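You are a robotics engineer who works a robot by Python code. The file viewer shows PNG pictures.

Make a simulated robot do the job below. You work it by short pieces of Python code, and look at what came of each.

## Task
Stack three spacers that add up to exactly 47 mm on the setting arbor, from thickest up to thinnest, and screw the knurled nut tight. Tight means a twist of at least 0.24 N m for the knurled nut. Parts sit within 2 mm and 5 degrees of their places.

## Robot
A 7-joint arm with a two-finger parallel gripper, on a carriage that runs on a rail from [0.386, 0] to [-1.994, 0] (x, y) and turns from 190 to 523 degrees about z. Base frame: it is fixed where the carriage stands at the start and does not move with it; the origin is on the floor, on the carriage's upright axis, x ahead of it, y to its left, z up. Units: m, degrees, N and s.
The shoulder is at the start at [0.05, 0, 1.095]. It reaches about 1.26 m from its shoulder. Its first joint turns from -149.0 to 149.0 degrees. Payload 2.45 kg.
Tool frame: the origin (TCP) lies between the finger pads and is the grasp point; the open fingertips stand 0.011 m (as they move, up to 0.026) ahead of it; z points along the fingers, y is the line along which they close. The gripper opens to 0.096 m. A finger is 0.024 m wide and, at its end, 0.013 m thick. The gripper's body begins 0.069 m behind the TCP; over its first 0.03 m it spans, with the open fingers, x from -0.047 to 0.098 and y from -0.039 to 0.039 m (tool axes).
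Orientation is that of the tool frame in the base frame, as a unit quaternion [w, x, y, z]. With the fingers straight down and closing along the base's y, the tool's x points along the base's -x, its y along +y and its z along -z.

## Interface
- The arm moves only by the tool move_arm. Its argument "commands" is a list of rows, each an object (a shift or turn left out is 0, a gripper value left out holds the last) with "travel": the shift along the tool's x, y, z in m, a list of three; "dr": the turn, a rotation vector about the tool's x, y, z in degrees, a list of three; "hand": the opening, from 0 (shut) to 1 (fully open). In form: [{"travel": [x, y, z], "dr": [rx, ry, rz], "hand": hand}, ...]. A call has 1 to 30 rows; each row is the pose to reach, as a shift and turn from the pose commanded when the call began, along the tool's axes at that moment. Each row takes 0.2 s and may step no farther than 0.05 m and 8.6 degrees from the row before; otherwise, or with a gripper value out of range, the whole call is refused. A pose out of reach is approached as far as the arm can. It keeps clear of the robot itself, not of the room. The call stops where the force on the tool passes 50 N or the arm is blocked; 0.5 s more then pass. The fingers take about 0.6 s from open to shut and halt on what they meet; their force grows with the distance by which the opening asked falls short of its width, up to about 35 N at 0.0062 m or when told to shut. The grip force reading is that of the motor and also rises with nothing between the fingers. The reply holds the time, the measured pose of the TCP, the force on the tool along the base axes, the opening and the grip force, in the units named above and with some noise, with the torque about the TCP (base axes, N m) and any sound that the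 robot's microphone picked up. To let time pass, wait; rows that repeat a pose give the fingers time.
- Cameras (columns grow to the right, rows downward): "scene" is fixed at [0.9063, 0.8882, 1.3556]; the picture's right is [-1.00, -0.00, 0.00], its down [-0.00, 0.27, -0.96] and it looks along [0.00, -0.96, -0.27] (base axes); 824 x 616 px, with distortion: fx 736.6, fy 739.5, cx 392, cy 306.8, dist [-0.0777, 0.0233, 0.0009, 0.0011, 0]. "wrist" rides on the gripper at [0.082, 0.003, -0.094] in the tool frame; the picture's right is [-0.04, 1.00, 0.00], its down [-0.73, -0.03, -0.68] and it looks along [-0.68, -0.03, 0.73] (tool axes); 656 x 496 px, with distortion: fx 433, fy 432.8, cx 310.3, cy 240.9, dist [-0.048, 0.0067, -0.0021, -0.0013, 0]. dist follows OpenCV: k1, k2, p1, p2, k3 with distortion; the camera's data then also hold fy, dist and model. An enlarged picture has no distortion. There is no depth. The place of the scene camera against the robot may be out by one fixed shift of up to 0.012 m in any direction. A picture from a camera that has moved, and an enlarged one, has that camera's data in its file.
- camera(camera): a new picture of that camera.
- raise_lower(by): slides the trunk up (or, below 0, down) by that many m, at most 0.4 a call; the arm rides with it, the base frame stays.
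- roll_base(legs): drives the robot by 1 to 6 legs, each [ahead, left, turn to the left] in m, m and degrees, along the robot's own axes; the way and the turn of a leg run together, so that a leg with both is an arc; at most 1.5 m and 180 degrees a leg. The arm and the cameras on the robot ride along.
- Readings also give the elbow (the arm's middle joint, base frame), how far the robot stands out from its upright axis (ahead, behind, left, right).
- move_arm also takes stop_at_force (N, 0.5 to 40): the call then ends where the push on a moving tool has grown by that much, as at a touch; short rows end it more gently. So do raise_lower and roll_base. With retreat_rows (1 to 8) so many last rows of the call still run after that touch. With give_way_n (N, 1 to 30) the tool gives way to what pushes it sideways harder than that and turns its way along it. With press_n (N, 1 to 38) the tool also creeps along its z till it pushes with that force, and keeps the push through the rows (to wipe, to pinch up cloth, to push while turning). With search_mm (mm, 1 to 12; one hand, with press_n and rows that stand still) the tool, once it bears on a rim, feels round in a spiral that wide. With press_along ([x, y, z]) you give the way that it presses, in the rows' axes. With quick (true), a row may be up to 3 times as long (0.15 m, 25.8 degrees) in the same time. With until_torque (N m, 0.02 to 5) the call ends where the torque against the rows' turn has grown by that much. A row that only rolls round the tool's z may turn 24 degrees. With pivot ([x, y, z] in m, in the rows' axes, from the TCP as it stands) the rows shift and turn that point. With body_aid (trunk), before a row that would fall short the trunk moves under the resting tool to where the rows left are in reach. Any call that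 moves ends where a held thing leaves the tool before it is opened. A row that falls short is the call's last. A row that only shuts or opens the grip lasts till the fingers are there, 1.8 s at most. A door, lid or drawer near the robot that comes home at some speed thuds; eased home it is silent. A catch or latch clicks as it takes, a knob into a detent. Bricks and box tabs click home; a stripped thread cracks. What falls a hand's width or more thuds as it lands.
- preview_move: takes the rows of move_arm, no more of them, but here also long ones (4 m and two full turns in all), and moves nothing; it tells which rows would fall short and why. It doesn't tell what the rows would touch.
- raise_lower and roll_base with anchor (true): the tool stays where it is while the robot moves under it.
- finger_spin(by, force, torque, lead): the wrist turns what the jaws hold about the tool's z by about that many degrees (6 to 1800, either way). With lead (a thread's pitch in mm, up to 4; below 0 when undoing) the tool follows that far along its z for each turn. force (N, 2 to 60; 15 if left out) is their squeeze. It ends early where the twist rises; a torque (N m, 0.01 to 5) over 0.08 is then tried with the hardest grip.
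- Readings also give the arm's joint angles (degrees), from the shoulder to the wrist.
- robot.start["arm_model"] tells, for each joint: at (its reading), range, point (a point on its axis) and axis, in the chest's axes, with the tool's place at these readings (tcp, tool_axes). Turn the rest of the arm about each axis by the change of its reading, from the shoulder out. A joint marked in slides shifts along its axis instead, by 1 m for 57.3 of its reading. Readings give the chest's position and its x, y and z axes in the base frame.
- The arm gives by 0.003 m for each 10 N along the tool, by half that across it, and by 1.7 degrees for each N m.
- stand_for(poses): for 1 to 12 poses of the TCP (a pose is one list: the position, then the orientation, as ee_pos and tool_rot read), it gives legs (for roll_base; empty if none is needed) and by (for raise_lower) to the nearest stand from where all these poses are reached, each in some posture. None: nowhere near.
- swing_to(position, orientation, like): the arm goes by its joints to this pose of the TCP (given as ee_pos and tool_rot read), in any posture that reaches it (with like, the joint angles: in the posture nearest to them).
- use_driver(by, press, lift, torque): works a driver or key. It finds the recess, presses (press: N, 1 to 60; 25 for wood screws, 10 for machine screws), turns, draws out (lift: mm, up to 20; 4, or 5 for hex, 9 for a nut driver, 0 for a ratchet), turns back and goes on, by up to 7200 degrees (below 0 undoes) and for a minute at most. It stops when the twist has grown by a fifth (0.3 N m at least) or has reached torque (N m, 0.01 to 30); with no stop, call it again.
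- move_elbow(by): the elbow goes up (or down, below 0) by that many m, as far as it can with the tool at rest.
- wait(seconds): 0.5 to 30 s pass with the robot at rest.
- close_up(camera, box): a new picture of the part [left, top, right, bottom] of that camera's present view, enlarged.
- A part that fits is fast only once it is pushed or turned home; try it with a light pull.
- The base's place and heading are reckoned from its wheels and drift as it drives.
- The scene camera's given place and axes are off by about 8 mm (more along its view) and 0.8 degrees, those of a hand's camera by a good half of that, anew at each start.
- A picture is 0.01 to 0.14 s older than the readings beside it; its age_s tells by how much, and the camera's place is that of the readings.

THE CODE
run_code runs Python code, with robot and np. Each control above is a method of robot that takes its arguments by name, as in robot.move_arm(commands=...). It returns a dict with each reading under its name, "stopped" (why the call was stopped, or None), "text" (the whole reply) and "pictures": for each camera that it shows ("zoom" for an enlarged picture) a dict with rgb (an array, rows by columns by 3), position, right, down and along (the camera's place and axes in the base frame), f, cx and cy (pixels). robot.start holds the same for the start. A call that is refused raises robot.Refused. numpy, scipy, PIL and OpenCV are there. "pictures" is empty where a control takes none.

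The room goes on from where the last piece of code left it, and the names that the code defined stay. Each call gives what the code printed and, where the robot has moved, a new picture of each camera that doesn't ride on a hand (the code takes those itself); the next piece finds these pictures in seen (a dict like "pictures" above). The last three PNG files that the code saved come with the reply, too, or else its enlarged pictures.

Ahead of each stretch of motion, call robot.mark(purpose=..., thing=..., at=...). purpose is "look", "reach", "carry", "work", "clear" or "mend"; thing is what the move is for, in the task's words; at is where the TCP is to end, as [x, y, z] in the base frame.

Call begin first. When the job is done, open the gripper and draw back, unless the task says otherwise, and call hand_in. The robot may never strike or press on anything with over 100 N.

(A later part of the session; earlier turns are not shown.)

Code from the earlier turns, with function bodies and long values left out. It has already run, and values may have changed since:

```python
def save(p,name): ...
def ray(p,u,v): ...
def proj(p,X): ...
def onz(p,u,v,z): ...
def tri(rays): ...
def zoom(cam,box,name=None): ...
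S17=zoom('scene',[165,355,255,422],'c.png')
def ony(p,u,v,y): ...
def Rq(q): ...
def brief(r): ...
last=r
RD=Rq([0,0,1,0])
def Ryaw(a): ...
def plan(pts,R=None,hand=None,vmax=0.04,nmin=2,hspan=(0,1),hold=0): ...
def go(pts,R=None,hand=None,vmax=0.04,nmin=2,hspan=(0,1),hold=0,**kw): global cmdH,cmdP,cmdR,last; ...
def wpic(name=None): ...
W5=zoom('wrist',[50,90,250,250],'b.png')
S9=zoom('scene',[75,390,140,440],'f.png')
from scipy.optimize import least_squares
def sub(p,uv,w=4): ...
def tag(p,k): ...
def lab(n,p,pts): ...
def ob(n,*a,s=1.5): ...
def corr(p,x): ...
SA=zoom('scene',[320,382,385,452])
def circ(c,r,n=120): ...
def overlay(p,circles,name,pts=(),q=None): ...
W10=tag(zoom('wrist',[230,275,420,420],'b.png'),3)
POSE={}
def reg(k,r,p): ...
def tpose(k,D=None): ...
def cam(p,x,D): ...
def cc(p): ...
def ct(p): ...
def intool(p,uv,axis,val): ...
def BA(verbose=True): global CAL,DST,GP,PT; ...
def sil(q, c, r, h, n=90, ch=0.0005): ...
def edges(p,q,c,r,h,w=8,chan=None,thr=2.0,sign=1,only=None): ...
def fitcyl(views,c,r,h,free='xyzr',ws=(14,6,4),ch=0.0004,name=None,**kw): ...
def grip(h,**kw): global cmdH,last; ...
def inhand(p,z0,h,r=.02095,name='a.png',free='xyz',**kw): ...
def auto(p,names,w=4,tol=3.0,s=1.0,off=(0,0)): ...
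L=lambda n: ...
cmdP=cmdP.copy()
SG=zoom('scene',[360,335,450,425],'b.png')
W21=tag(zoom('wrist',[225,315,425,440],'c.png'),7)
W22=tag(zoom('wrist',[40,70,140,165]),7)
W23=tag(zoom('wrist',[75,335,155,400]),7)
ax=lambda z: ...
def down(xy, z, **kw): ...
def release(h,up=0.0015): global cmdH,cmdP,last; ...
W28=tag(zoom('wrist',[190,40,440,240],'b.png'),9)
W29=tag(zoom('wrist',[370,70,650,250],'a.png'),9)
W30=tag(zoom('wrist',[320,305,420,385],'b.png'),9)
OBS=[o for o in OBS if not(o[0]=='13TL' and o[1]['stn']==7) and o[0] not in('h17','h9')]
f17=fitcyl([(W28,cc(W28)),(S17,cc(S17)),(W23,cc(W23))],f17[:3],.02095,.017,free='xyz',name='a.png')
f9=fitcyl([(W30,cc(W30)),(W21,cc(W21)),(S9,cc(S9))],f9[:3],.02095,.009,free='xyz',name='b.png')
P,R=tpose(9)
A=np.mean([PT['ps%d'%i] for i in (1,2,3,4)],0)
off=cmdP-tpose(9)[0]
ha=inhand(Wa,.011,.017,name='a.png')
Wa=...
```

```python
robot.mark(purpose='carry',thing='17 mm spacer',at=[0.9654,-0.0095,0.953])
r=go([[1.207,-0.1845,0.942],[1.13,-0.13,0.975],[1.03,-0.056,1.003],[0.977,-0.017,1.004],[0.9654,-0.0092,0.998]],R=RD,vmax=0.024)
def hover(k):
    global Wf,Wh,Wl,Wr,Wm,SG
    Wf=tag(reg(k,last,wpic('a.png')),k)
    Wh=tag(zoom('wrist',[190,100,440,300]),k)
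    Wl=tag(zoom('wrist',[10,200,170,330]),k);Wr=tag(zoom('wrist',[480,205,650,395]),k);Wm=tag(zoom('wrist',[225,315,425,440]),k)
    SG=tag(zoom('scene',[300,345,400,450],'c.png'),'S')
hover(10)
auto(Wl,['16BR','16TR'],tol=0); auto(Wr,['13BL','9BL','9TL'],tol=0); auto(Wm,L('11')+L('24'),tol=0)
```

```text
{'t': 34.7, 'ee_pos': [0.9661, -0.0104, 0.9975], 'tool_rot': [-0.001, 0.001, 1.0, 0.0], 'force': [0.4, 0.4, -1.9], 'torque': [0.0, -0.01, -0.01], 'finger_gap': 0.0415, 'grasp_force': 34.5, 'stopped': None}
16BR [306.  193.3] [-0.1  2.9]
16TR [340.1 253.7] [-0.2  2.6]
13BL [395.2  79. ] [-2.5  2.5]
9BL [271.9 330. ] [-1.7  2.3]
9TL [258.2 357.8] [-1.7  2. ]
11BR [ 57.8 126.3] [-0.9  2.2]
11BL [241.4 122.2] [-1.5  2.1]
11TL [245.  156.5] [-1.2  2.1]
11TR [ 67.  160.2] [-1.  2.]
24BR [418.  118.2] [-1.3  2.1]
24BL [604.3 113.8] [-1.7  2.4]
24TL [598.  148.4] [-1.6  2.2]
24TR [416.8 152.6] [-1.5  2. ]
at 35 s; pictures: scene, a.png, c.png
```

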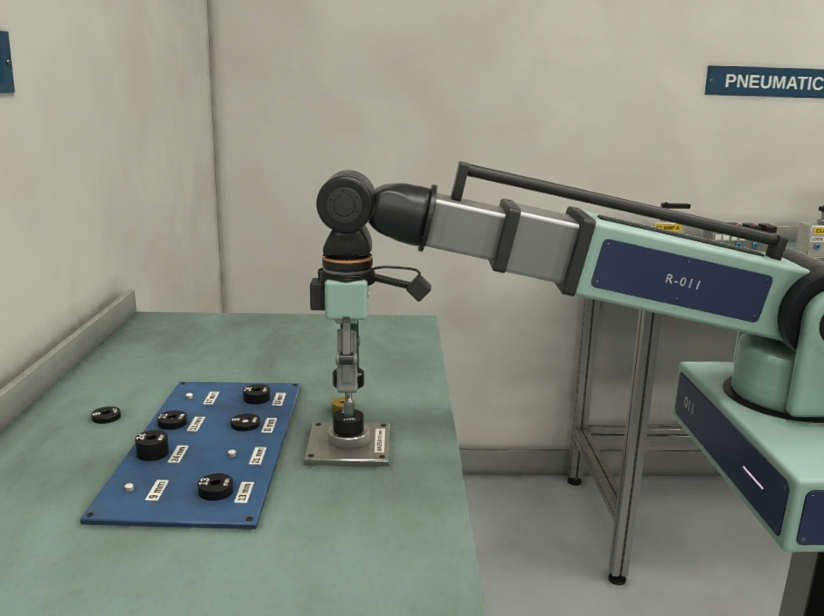

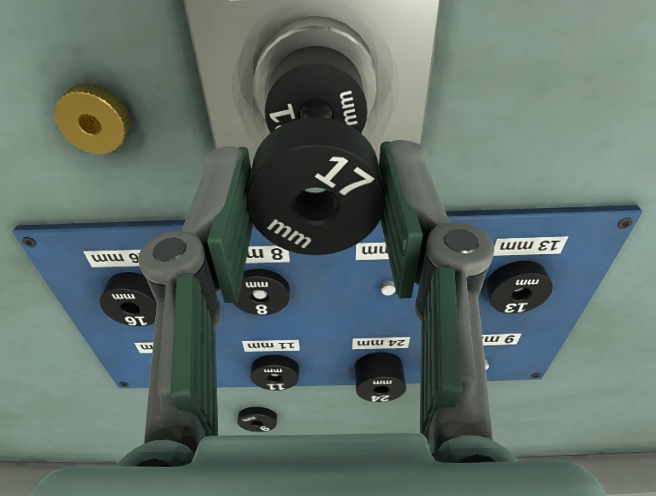

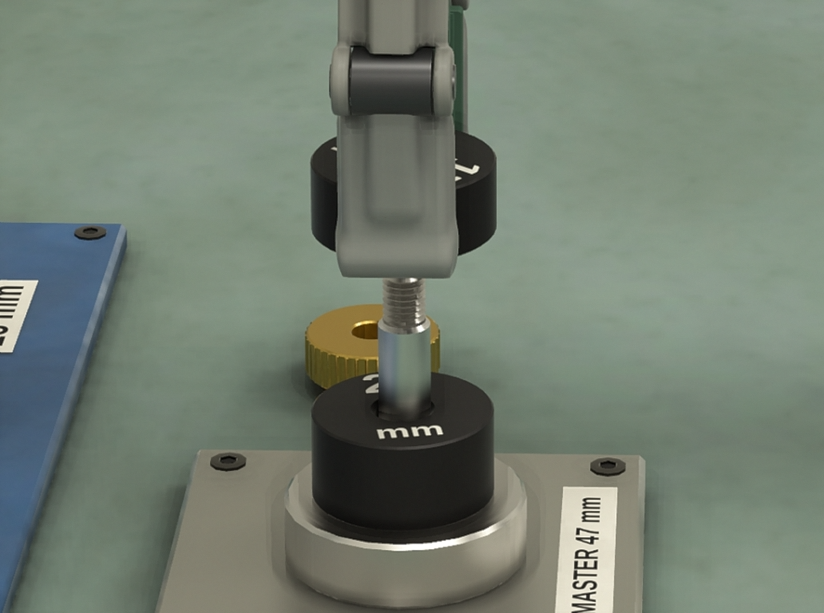

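```python
import io,contextlib
def locate(k,items,tol=7):
    with contextlib.redirect_stdout(io.StringIO()):
        for p,n in items: auto(p,n,tol=tol)
    oo=[o for o in OBS if o[1]['stn']==k]
    def res(d):
        D={k:d}; return np.r_[np.concatenate([(proj(cam(o[1],CAL,D),PT[o[0]])[0]-o[2])/o[3] for o in oo]),d[:3]/.0007,d[3:]/.0012]
    s=least_squares(res,np.zeros(6),loss='soft_l1',x_scale=1e-3); DST[k]=s.x
    print('located',k,len(oo),'rms',np.sqrt(np.mean(s.fun**2)).round(2),(s.x[:3]*1e3).round(2),tpose(k)[0].round(5))
locate(10,[(Wl,['16BR','16TR']),(Wr,['13BL','9BL','9TL']),(Wm,L('11')+L('24'))])
AX=(A[:2]+PT['tip'][:2])/2
P,R=tpose(10); h17=inhand(Wh,.011,.017,name=None); B=P+R.apply(h17[:3]+[0,0,.017]); err=AX-B[:2]; print(B,err)
if np.linalg.norm(err)<0.002:
    xy=cmdP[:2]+err+[0.0002,0]
    robot.mark(purpose='carry',thing='17 mm spacer',at=[xy[0],xy[1],0.953])
    r=down(xy,0.9510,stop_at_force=8)
    Wf11=tag(reg(11,r,wpic('a.png')),11)
    SG11=tag(zoom('scene',[300,360,400,460],'c.png'),'S')
```

```text
located 10 13 rms 0.24 [-0.69  0.28  0.  ] [ 0.96542 -0.0103   0.99719]
fit [-0.00078 -0.00013  0.01108  0.02095] n 44 med mm 0.025
[ 0.96612568 -0.01041235  0.96911446] [-0.00026431  0.00051277]
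{'t': 37.3, 'ee_pos': [0.9656, -0.0099, 0.9529], 'tool_rot': [-0.001, 0.001, 1.0, 0.001], 'force': [0.6, -0.8, 4.3], 'torque': [0.08, 0.03, 0.02], 'finger_gap': 0.0415, 'grasp_force': 35.4, 'stopped': None}
at 37 s; pictures: scene, a.png, c.png
```

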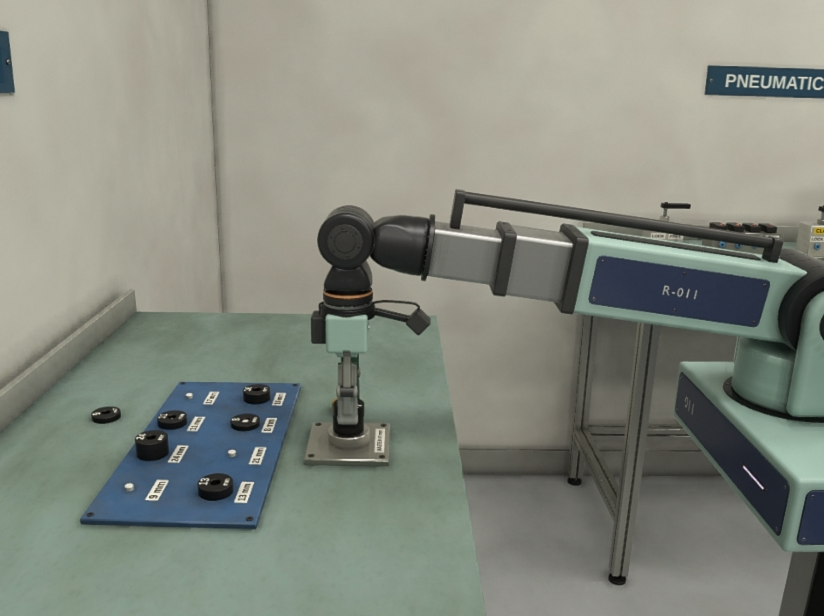

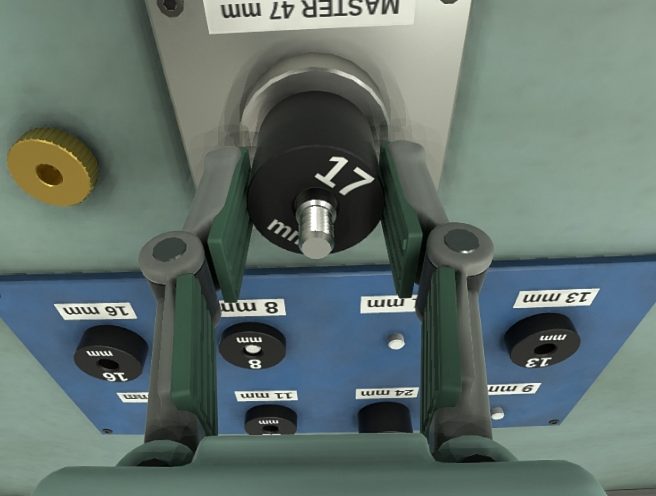

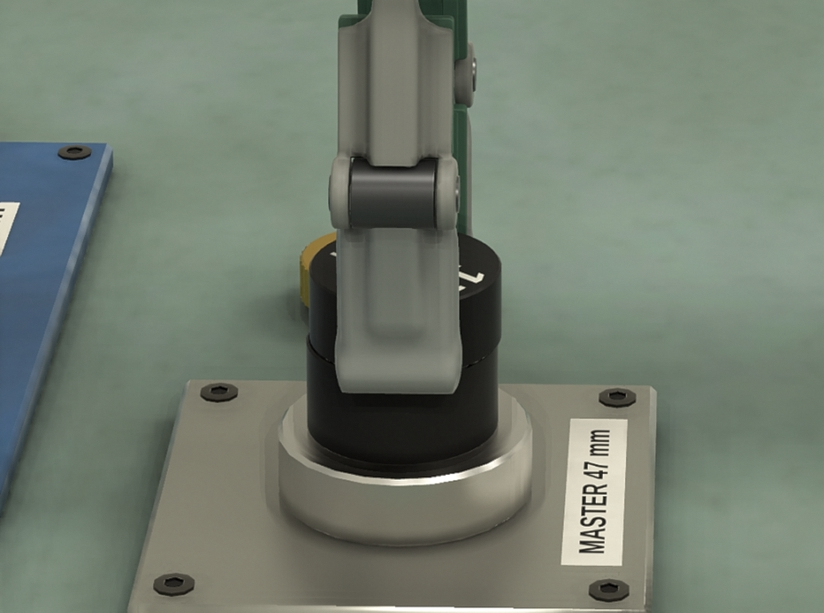

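```python
WN11=tag(zoom('wrist',[0,115,115,220]),11)
Wl11=tag(zoom('wrist',[40,280,170,400]),11); Wr11=tag(zoom('wrist',[480,270,640,410]),11); Wm11=tag(zoom('wrist',[150,0,470,120]),11)
locate(11,[(Wl11,L('16')),(Wr11,L('13')),(Wm11,['MTL','MTR'])])
robot.mark(purpose='clear',thing='17 mm spacer',at=[0.966,-0.009,0.995])
r=release(0.58)
robot.mark(purpose='reach',thing='9 mm spacer',at=[1.3302,-0.0853,0.905])
x0,y0=cmdP[:2]
r=go([[x0,y0,0.982],[0.99,-0.014,1.005],[1.15,-0.047,1.005],[1.31,-0.08,0.97],[1.3302,-0.0845,0.932]],R=RD,vmax=0.04)
Wf12=tag(reg(12,r,wpic('a.png')),12)
W31=tag(zoom('wrist',[190,40,440,240]),12)
SG12=tag(zoom('scene',[55,345,155,440],'c.png'),'S')
h=fitcyl([(W31,ct(W31))],[0,0,0.045],.02095,-.009,free='xyz',name='b.png',ws=(20,8,4)); print(POSE[12][0])
```

```text
located 11 10 rms 1.28 [-0.01  0.42  0.09] [ 0.96522 -0.00976  0.95294]
{'t': 38.1, 'ee_pos': [0.9657, -0.0099, 0.9515], 'tool_rot': [-0.001, 0.001, 1.0, 0.002], 'force': [0.1, -0.1, 0.0], 'torque': [0.01, -0.02, 0.01], 'finger_gap': 0.0562, 'grasp_force': 0.1, 'stopped': None}
{'t': 41.9, 'ee_pos': [1.3302, -0.0865, 0.9318], 'tool_rot': [-0.001, 0.001, 1.0, 0.001], 'force': [0.0, -0.5, -0.4], 'torque': [-0.01, 0.0, -0.03], 'finger_gap': 0.0562, 'grasp_force': 0.1, 'stopped': None}
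fit [0.00019 0.00057 0.04471 0.02095] n 88 med mm 0.034999999999999996
[ 1.33030635 -0.08651592  0.93183534]
at 42 s; pictures: scene, a.png, c.png, b.png
```

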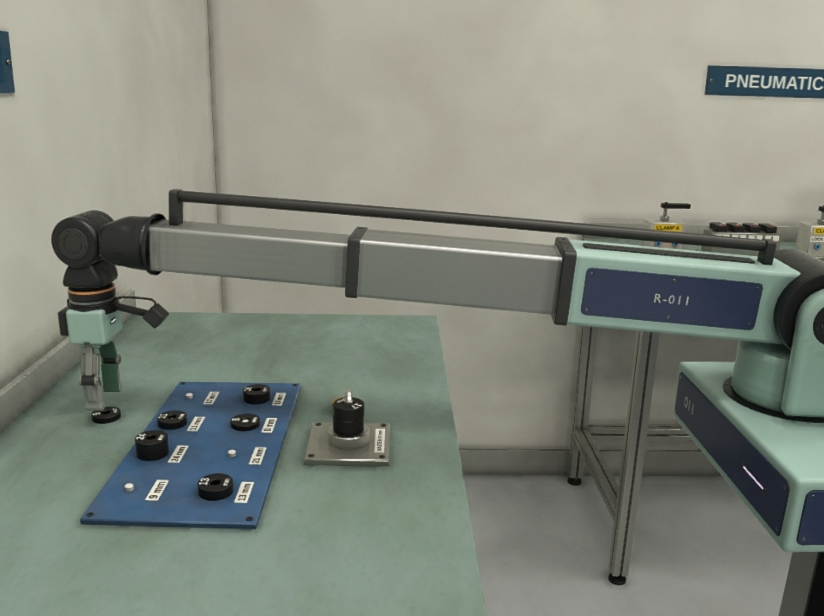

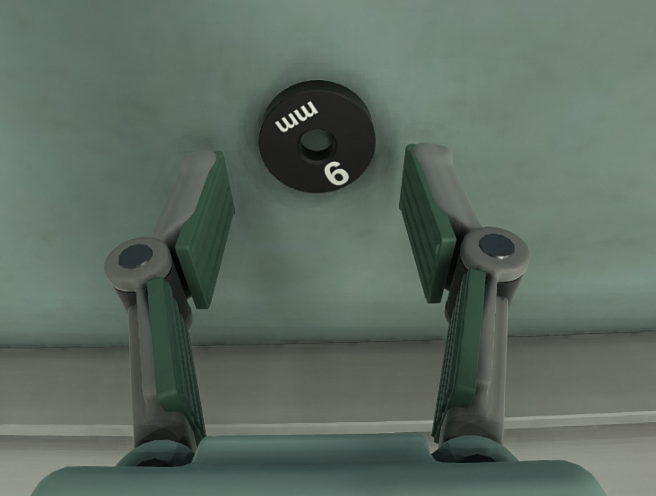

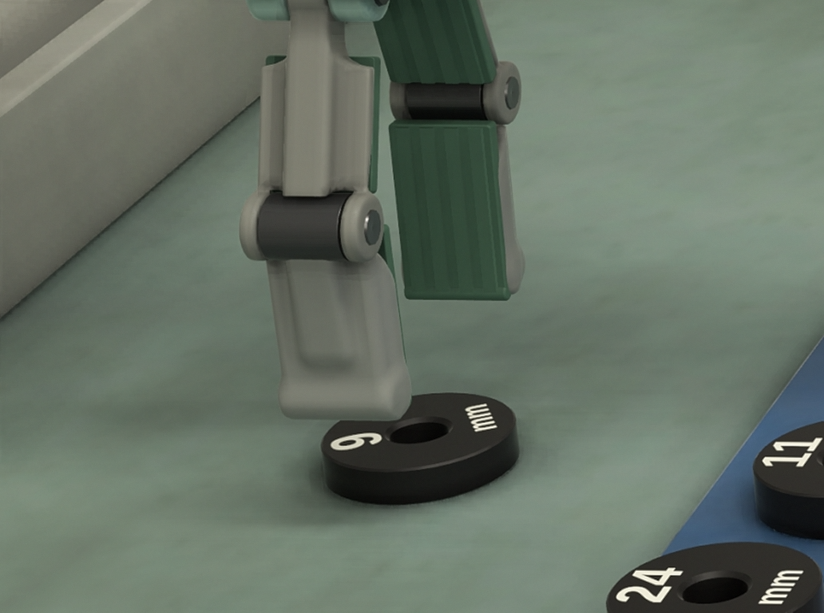

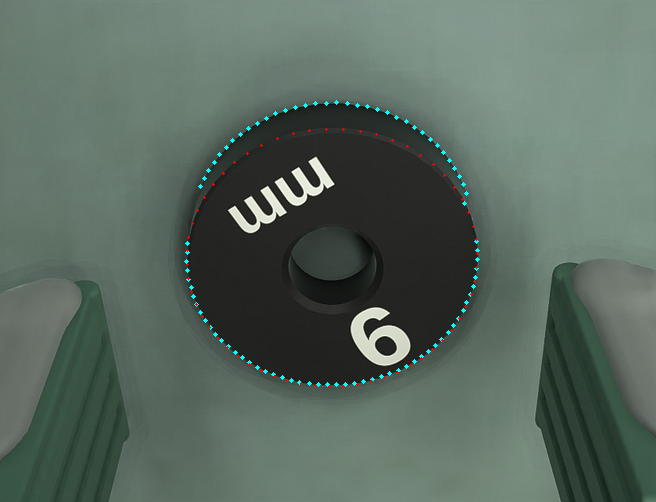

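```python
robot.mark(purpose='reach',thing='9 mm spacer',at=[1.3301,-0.0858,0.9055])
r=go([cmdP+[-0.0003,0.0007,-0.0260]],vmax=0.010)
Wa=zoom('wrist',[190,100,440,300]); ha=inhand(Wa,.018,.009,name='a.png')
if 0.0262<ha[2]+.009<0.0285 and abs(ha[0])<.003 and abs(ha[1])<.003:
    r=grip(0.0)
    Wa=zoom('wrist',[190,100,440,300]); h9=inhand(Wa,.018,.009,name='b.png')
SGx=zoom('scene',[65,370,145,440],'c.png')
```

```text
{'t': 43.0, 'ee_pos': [1.3299, -0.0858, 0.9055], 'tool_rot': [-0.001, 0.001, 1.0, 0.001], 'force': [-0.2, 0.1, -0.8], 'torque': [-0.01, -0.01, -0.05], 'finger_gap': 0.0562, 'grasp_force': 0.0, 'stopped': None}
fit [-0.00086 -0.00035  0.01894  0.02095] n 54 med mm 0.028000000000000004
{'t': 44.0, 'ee_pos': [1.3297, -0.0857, 0.9059], 'tool_rot': [-0.001, 0.001, 1.0, 0.001], 'force': [0.3, 0.2, 2.1], 'torque': [-0.02, -0.01, 0.03], 'finger_gap': 0.0418, 'grasp_force': 34.9, 'stopped': None}
fit [-0.00093 -0.00015  0.01938  0.02095] n 54 med mm 0.026000000000000002
at 44 s; pictures: scene, a.png, b.png, c.png
```

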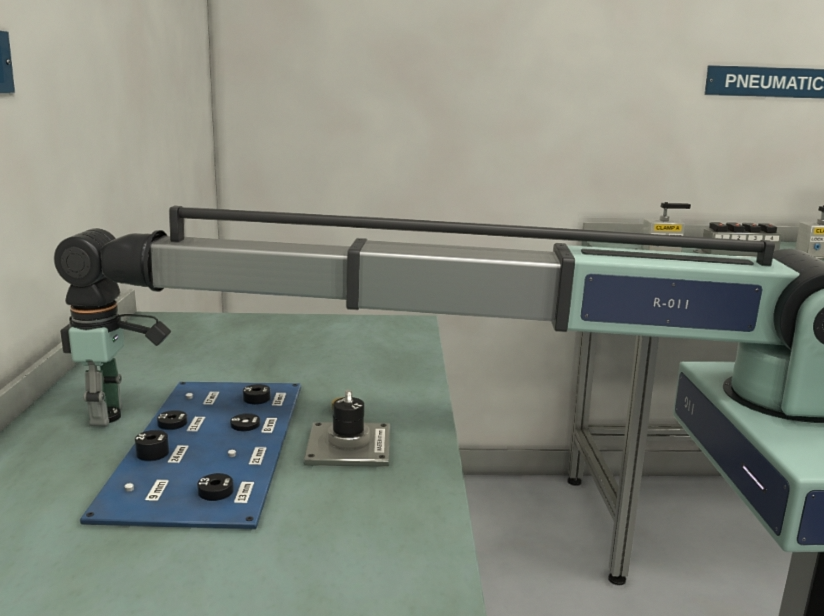

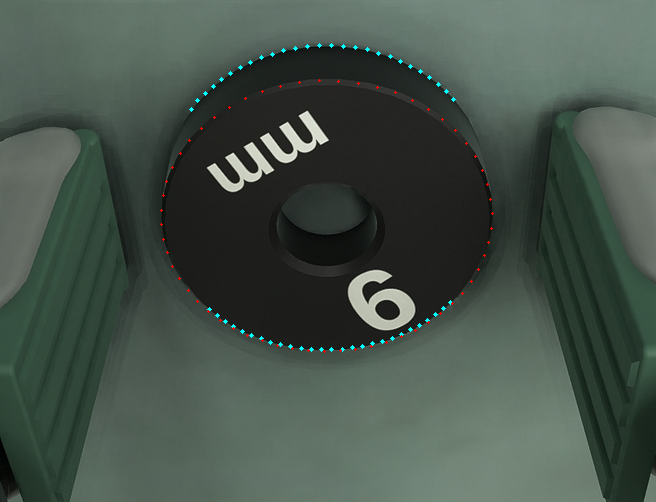

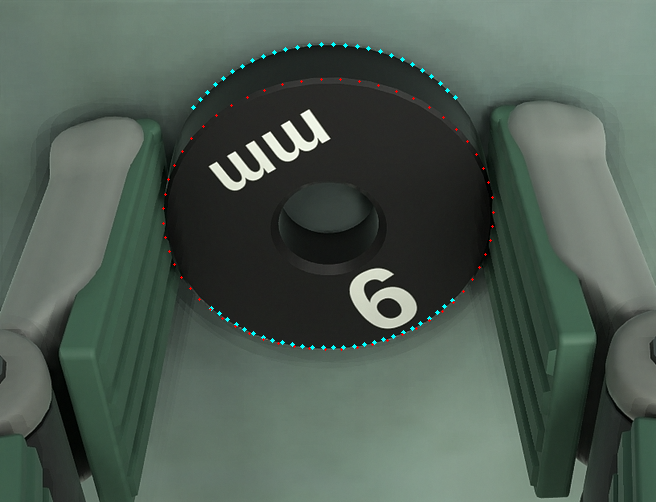

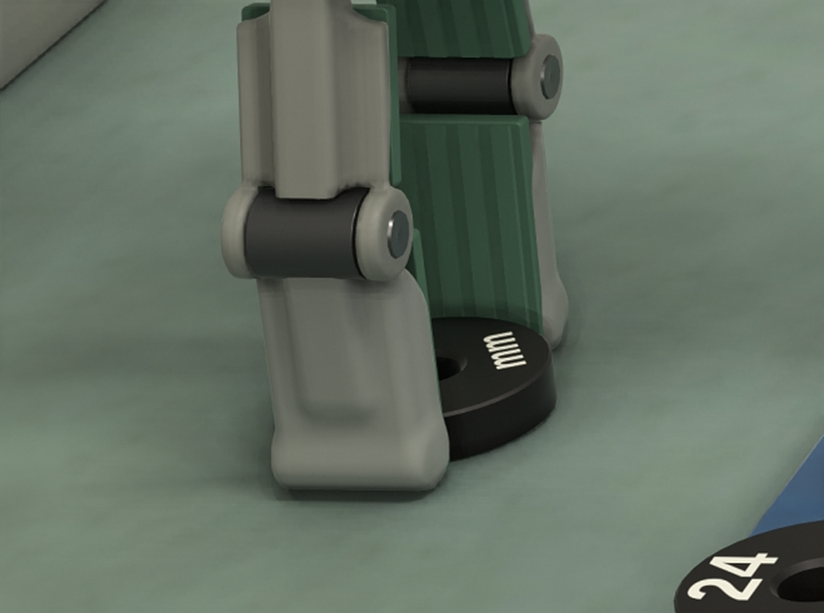

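```python
robot.mark(purpose='carry',thing='9 mm spacer',at=[0.9652,-0.0095,0.970])
r=go([[1.325,-0.083,0.936],[1.22,-0.061,0.972],[1.05,-0.026,1.003],[0.98,-0.012,1.004],[0.9652,-0.0087,0.998]],R=RD,vmax=0.025)
hover(13)
if not r['stopped']:
    locate(13,[(Wl,['16BR','16TR']),(Wr,['13BL','9BL','9TL']),(Wm,L('11')+L('24'))])
    P,R=tpose(13); h9=inhand(Wh,.019,.009,name='b.png'); B=P+R.apply(h9[:3]+[0,0,.009]); err=AX-B[:2]; print(B,err)
```

```text
{'t': 49.4, 'ee_pos': [0.9657, -0.0102, 0.9971], 'tool_rot': [-0.001, 0.001, 1.0, 0.001], 'force': [0.5, 0.1, -1.7], 'torque': [-0.01, 0.02, 0.03], 'finger_gap': 0.0418, 'grasp_force': 35.0, 'stopped': None}
located 13 13 rms 0.34 [-0.43  1.07  0.33] [ 0.96507 -0.00913  0.99752]
fit [ 0.00082 -0.00016  0.01747  0.02095] n 33 med mm 0.051000000000000004
[ 0.96419217 -0.00921779  0.9710499 ] [ 0.0016692  -0.00068179]
at 49 s; pictures: scene, a.png, c.png, b.png
```

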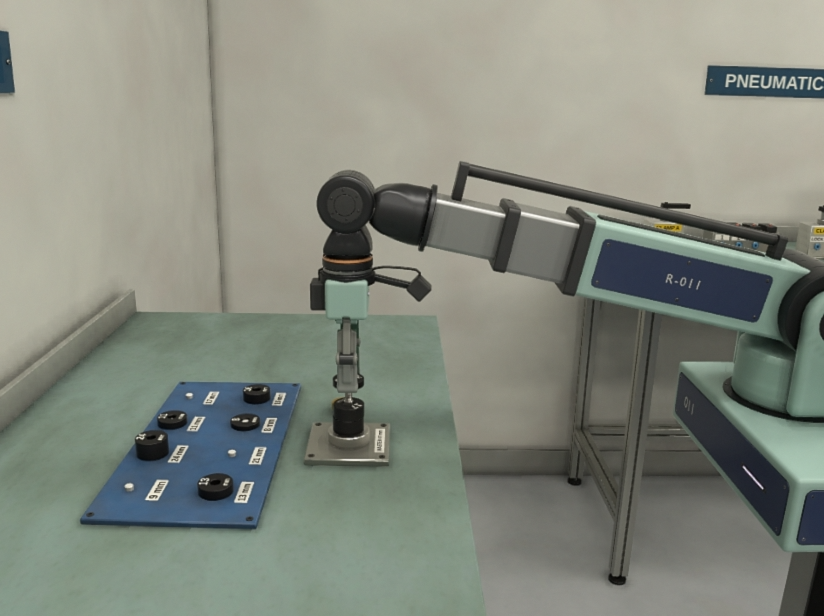

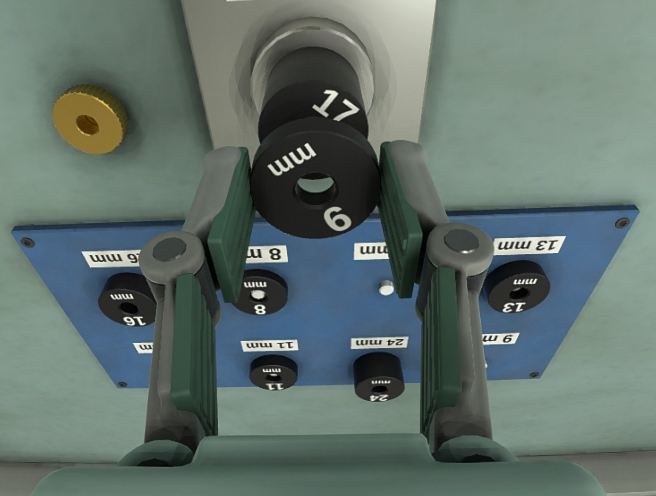

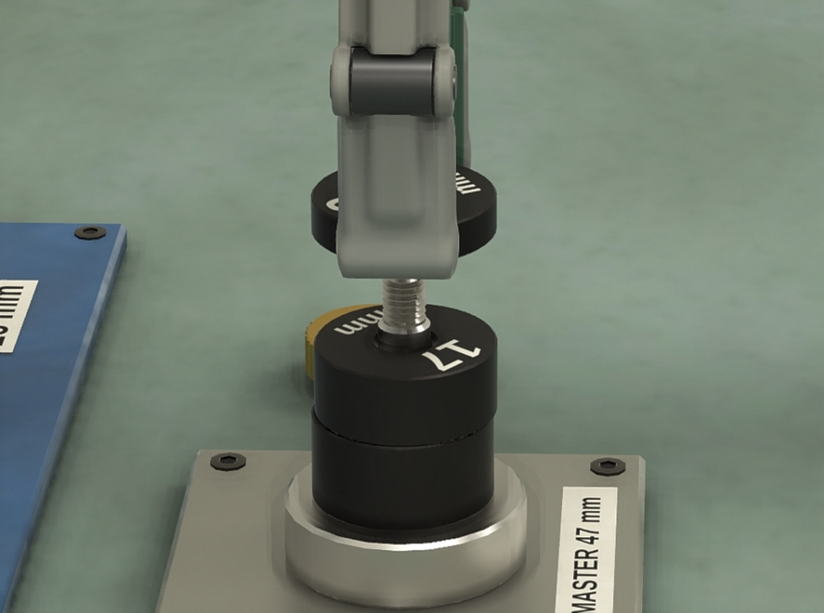

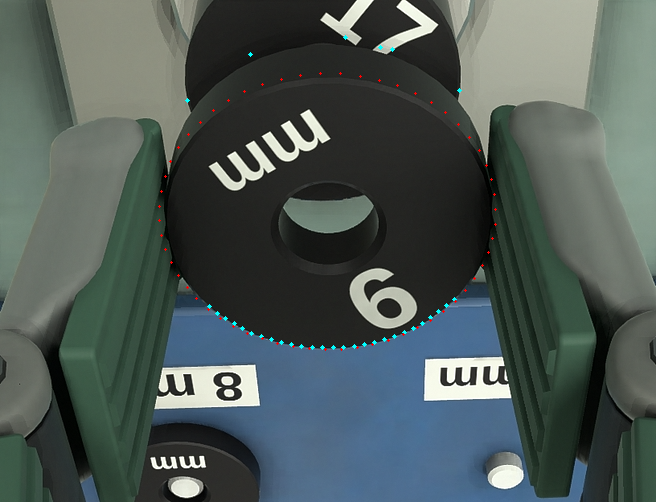

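```python
h9=np.array([-0.00093,-0.00015,0.01938]); B=P+R.apply(h9+[0,0,.009]); err=AX-B[:2]; print(B,err)
xy=cmdP[:2]+err+[0.0001,0]
robot.mark(purpose='carry',thing='9 mm spacer',at=[xy[0],xy[1],0.970])
r=down(xy,0.9685,stop_at_force=8)
Wf14=tag(reg(14,r,wpic('a.png')),14)
SG14=tag(zoom('scene',[300,355,400,455],'c.png'),'S')
WN14=tag(zoom('wrist',[10,90,130,200],'b.png'),14)
Wl14=tag(zoom('wrist',[0,240,170,380]),14); Wr14=tag(zoom('wrist',[480,240,656,420]),14); Wm14=tag(zoom('wrist',[225,340,425,440]),14)
```

```text
[ 0.96594176 -0.00920769  0.9691339 ] [-8.03893807e-05 -6.91891221e-04]
{'t': 51.0, 'ee_pos': [0.9652, -0.0098, 0.9692], 'tool_rot': [-0.001, 0.001, 1.0, 0.001], 'force': [1.1, 0.3, 5.1], 'torque': [0.01, 0.01, 0.03], 'finger_gap': 0.0418, 'grasp_force': 35.0, 'stopped': None}
at 51 s; pictures: scene, a.png, c.png, b.png
```

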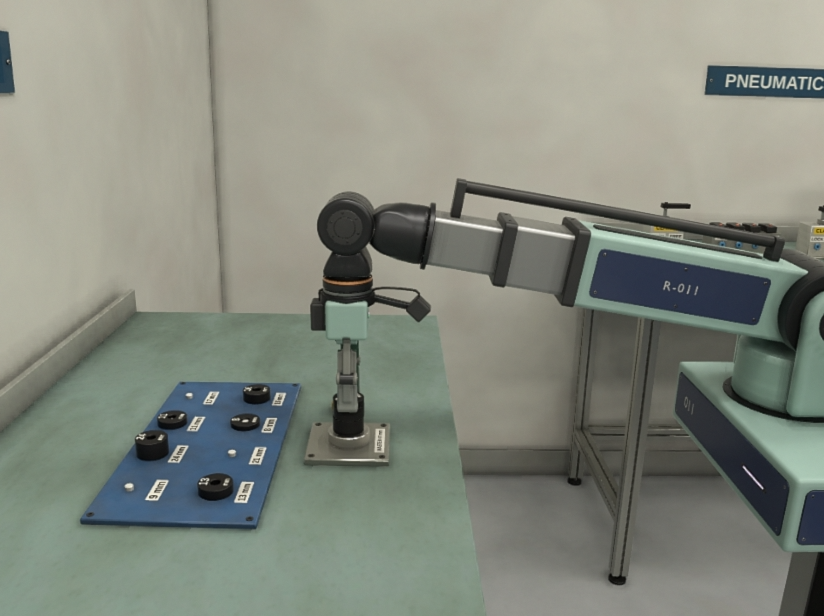

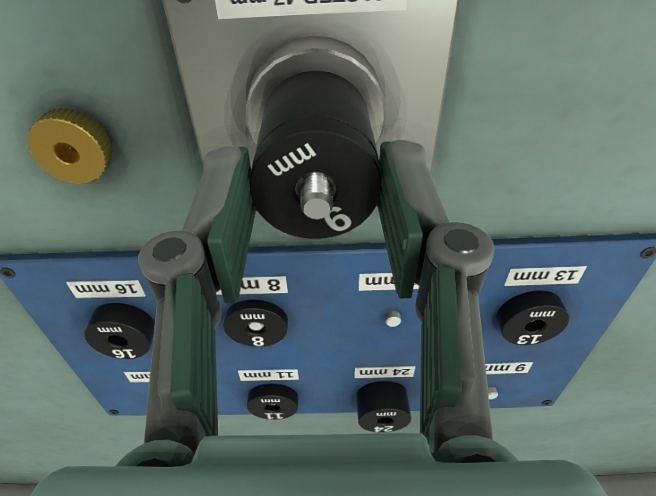

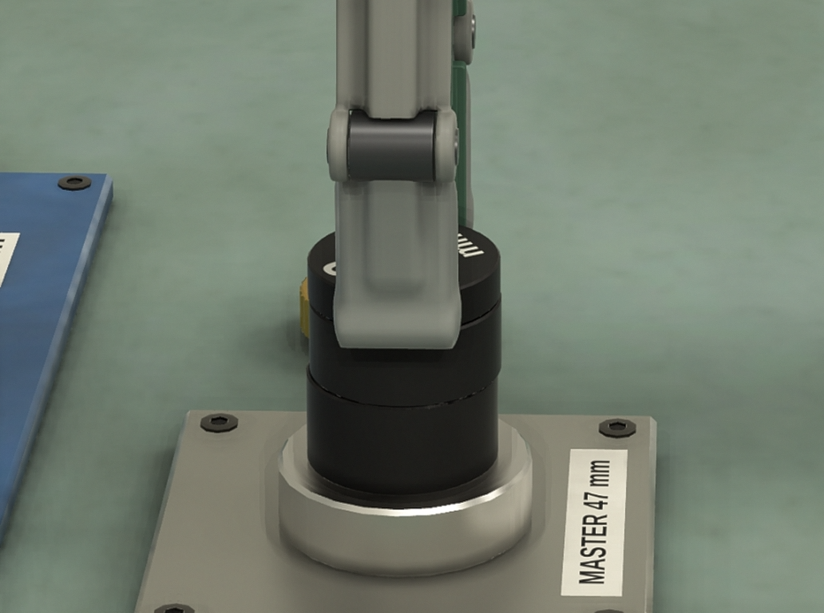

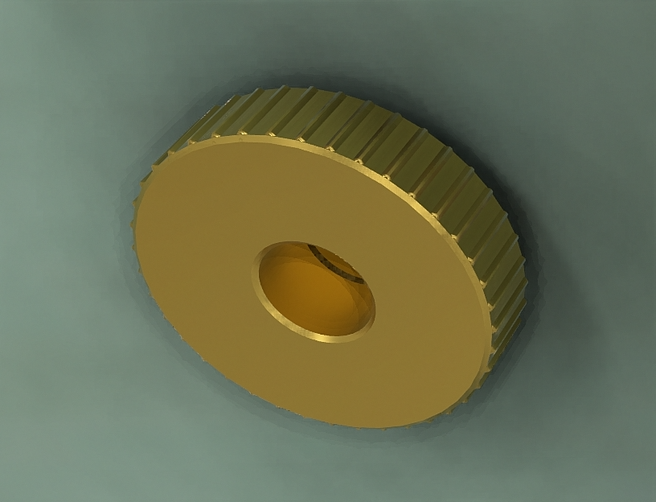

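```python
locate(14,[(Wl14,L('16')),(Wr14,L('13')),(Wm14,L('11')+L('24'))])
WT14=tag(zoom('wrist',[275,160,360,235],'c.png'),14)
BR=dict(chan=[-1,0.6,0.4],thr=1.5)
fn=fitcyl([(p,cc(p)) for p in (WN14,W22,W10,W5,WN11)],PT['nut'],.017,.010,free='xyzr',name='a.png',**BR)
for hh in (.009,.010,.011,.012): fitcyl([(p,cc(p)) for p in (WN14,W22,W10,W5,WN11)],fn[:3],.017,hh,free='xyzr',ws=(8,4),**BR)
overlay(SA,[(fn[:3],fn[3]),(fn[:3]-[0,0,.010],fn[3]),([fn[0],fn[1],.878],.011)],'b.png')
print(PT['nut'])
```

```text
located 14 15 rms 0.34 [0.28 0.2  1.  ] [ 0.96539 -0.01008  0.97014]
fit [ 0.98198 -0.12398  0.89265  0.01722] n 421 med mm 0.093
fit [ 0.98206 -0.1241   0.89198  0.01749] n 427 med mm 0.16899999999999998
fit [ 0.98198 -0.12398  0.89265  0.01722] n 421 med mm 0.096
fit [ 0.98183 -0.1239   0.89331  0.01689] n 423 med mm 0.08299999999999999
fit [ 0.98189 -0.12397  0.89356  0.0166 ] n 372 med mm 0.068
[ 0.9818109  -0.1237609   0.89335158]
at 51 s; pictures: c.png, a.png, b.png
```

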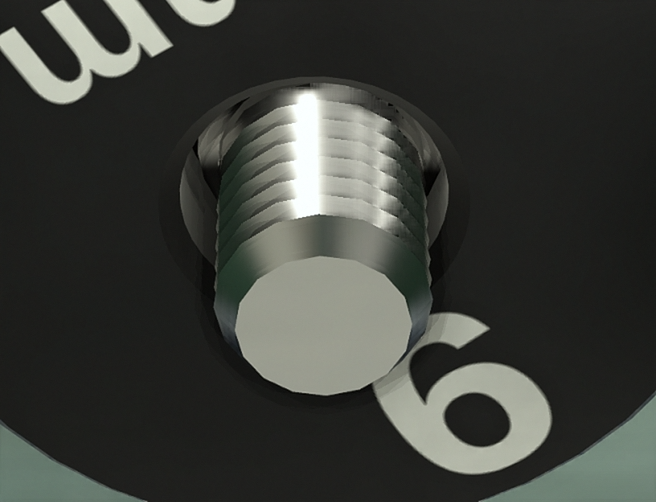

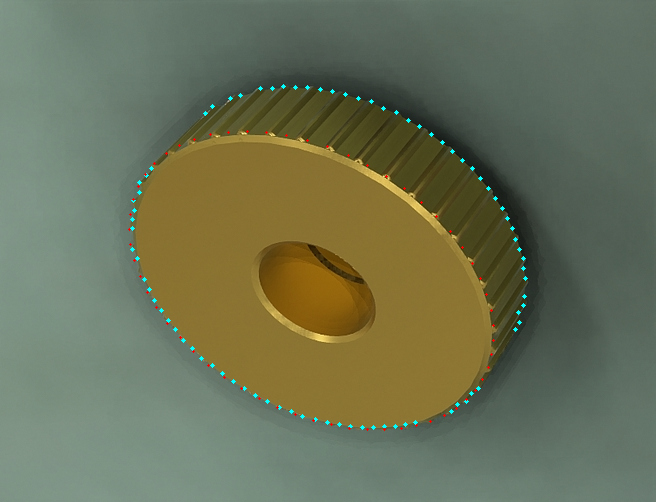

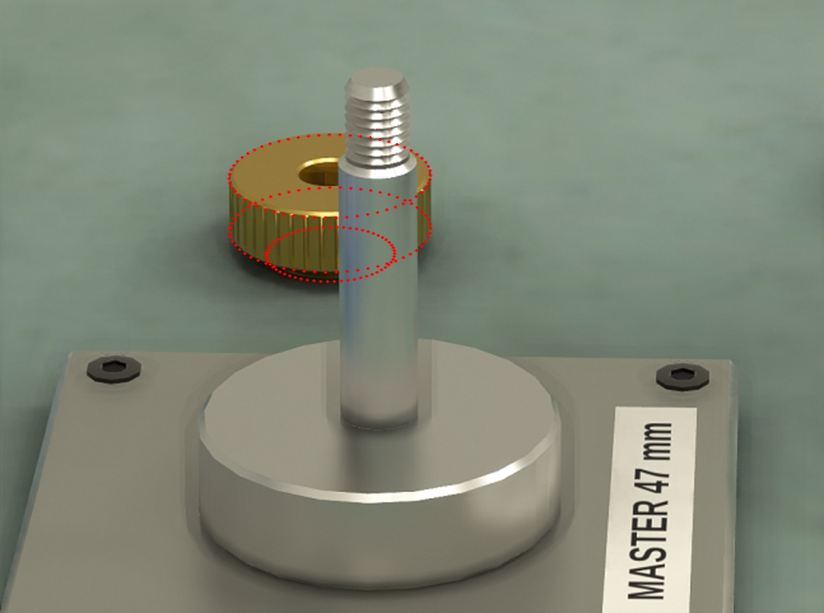

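```python
robot.mark(purpose='clear',thing='9 mm spacer',at=[0.965,-0.0095,1.0])
r=release(0.53)
robot.mark(purpose='reach',thing='knurled nut',at=[0.9819,-0.1239,0.9074])
x0,y0=cmdP[:2]
r=go([[x0,y0,0.992],[0.968,-0.028,1.004],[0.976,-0.085,0.995],[0.9815,-0.119,0.965],[0.9822,-0.1225,0.932]],R=RD,vmax=0.03)
Wf15=tag(reg(15,r,wpic('a.png')),15)
W32=tag(zoom('wrist',[220,70,420,230]),15)
hn=fitcyl([(W32,ct(W32))],[0,0,0.039],.0170,-.011,free='xyz',name='b.png',ws=(25,8,4),**BR); print(POSE[15][0])
SG15=tag(zoom('scene',[300,360,400,460],'c.png'),'S')
```

```text
{'t': 51.7, 'ee_pos': [0.9665, -0.0092, 0.969], 'tool_rot': [-0.001, 0.001, 1.0, 0.001], 'force': [-0.1, 0.7, 0.8], 'torque': [-0.01, 0.01, -0.01], 'finger_gap': 0.0508, 'grasp_force': 0.1, 'stopped': None}
{'t': 54.2, 'ee_pos': [0.9825, -0.1243, 0.9308], 'tool_rot': [-0.001, 0.001, 1.0, 0.001], 'force': [-1.1, -0.4, -0.3], 'torque': [0.0, 0.04, 0.03], 'finger_gap': 0.0508, 'grasp_force': 0.1, 'stopped': None}
fit [0.0002  0.00016 0.03811 0.017  ] n 89 med mm 0.059
[ 0.98260297 -0.12456119  0.93059257]
at 54 s; pictures: scene, a.png, b.png, c.png
```

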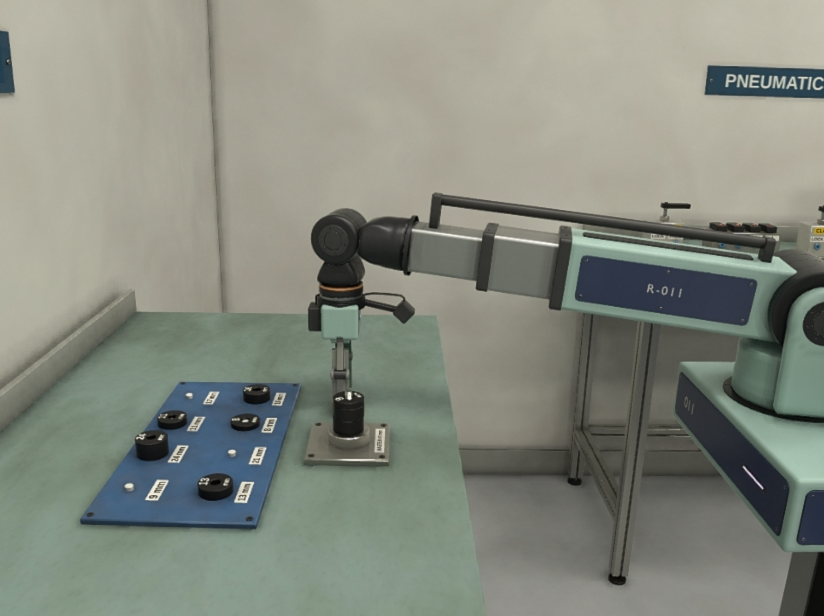

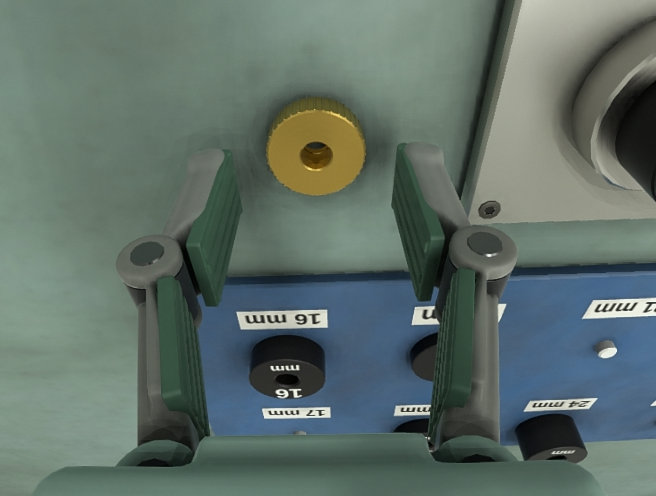

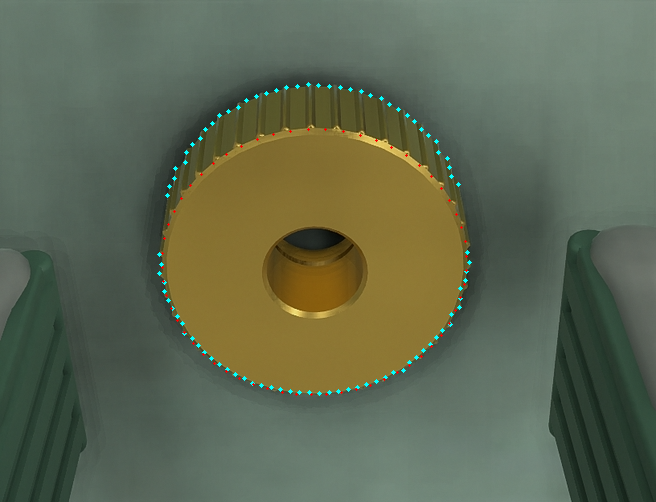

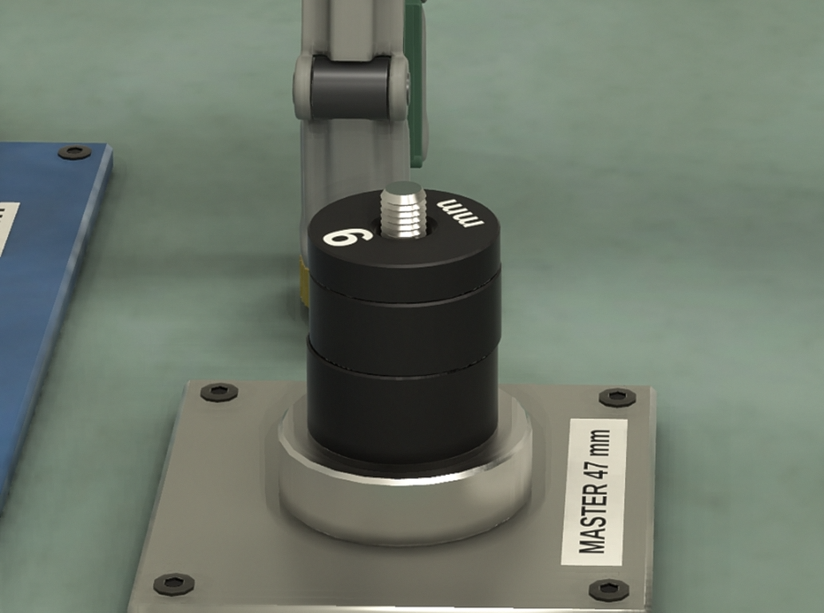

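```python
r=go([cmdP+[0.0001,0.0002,-0.0237]],vmax=0.010)
def nutin(name,z0=.0144,ws=(25,8,4)):
    global WNh
    WNh=zoom('wrist',[215,105,415,275])
    return fitcyl([(WNh,ct(WNh))],[0,0,z0],.0170,-.011,free='xyz',name=name,ws=ws,**BR)
hn=nutin('a.png')
if abs(hn[0])<0.0006 and abs(hn[2]-.0144)<.0012:
    r=grip(0.0); hn=nutin('b.png')
```

```text
{'t': 55.3, 'ee_pos': [0.9828, -0.1234, 0.908], 'tool_rot': [-0.001, 0.001, 1.0, 0.001], 'force': [-0.5, 0.0, 0.4], 'torque': [0.02, -0.01, -0.02], 'finger_gap': 0.0508, 'grasp_force': 0.0, 'stopped': None}
fit [ 2.000e-05 -6.800e-04  1.525e-02  1.700e-02] n 83 med mm 0.056999999999999995
{'t': 56.1, 'ee_pos': [0.9827, -0.1235, 0.9077], 'tool_rot': [-0.001, 0.001, 1.0, 0.001], 'force': [-0.5, 0.1, 0.1], 'torque': [-0.03, -0.02, 0.0], 'finger_gap': 0.0334, 'grasp_force': 34.9, 'stopped': None}
fit [ 6.000e-05 -1.400e-04  1.478e-02  1.700e-02] n 88 med mm 0.05500000000000001
at 56 s; pictures: scene, a.png, b.png
```

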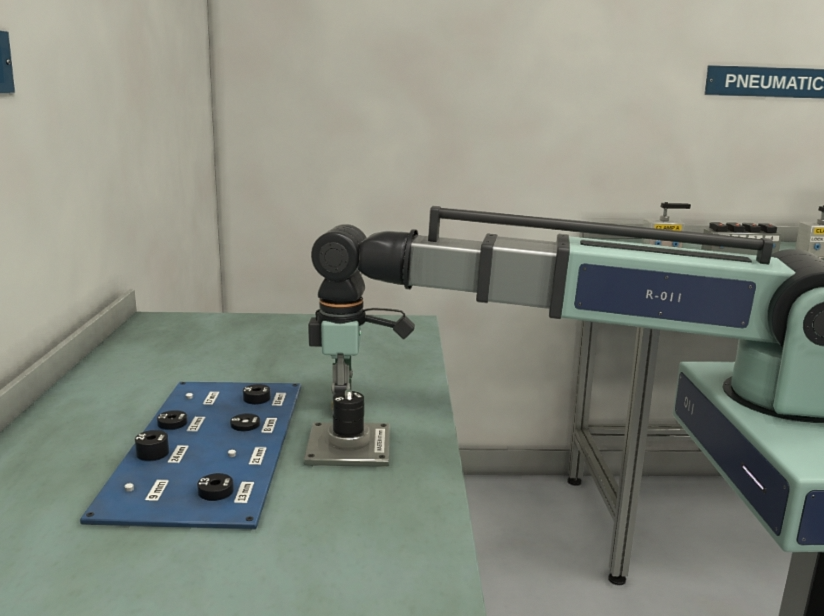

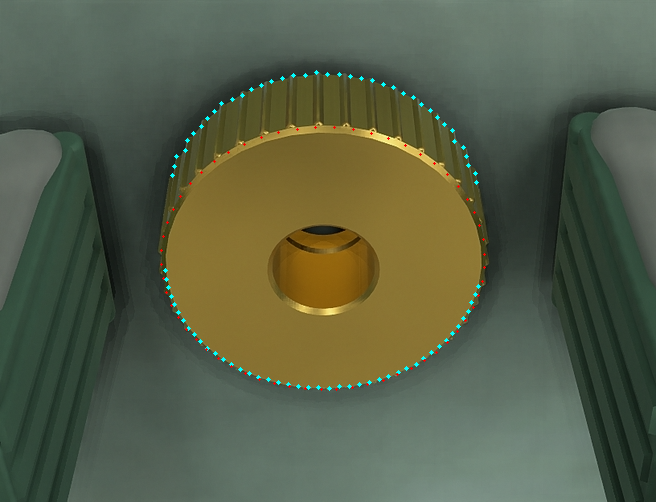

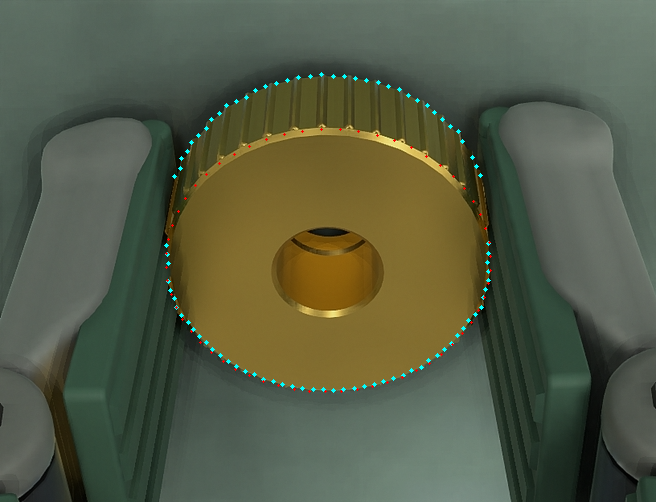

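```python
robot.mark(purpose='carry',thing='knurled nut',at=[0.9659,-0.0098,0.989])
r=go([[0.9818,-0.119,0.95],[0.977,-0.088,0.993],[0.969,-0.035,1.005],[0.9662,-0.0092,0.998]],R=RD,vmax=0.022)
hover(16)
if not r['stopped']:
    locate(16,[(Wl,['16BR','16TR']),(Wr,['13BL','9BL','9TL']),(Wm,L('11')+L('24'))])
    P,R=tpose(16); hn2=nutin('b.png'); B=P+R.apply(hn2[:3]+[0,0,.015]); err=AX-B[:2]; print(B,err,(R*RD.inv()).as_rotvec(degrees=True))
```

```text
{'t': 59.1, 'ee_pos': [0.9666, -0.0107, 0.9971], 'tool_rot': [-0.001, 0.001, 1.0, 0.001], 'force': [0.6, -0.8, -0.7], 'torque': [0.01, 0.0, 0.04], 'finger_gap': 0.0334, 'grasp_force': 35.0, 'stopped': None}
located 16 13 rms 0.79 [-0.12  1.01  0.39] [ 0.966   -0.00995  0.99771]
fit [ 5.00e-05 -1.30e-04  1.48e-02  1.70e-02] n 83 med mm 0.06
[ 0.96590249 -0.01003945  0.96790275] [-4.11125201e-05  1.39873601e-04] [ 0.07603795  0.1050883  -0.06073432]
at 59 s; pictures: scene, a.png, c.png, b.png
```

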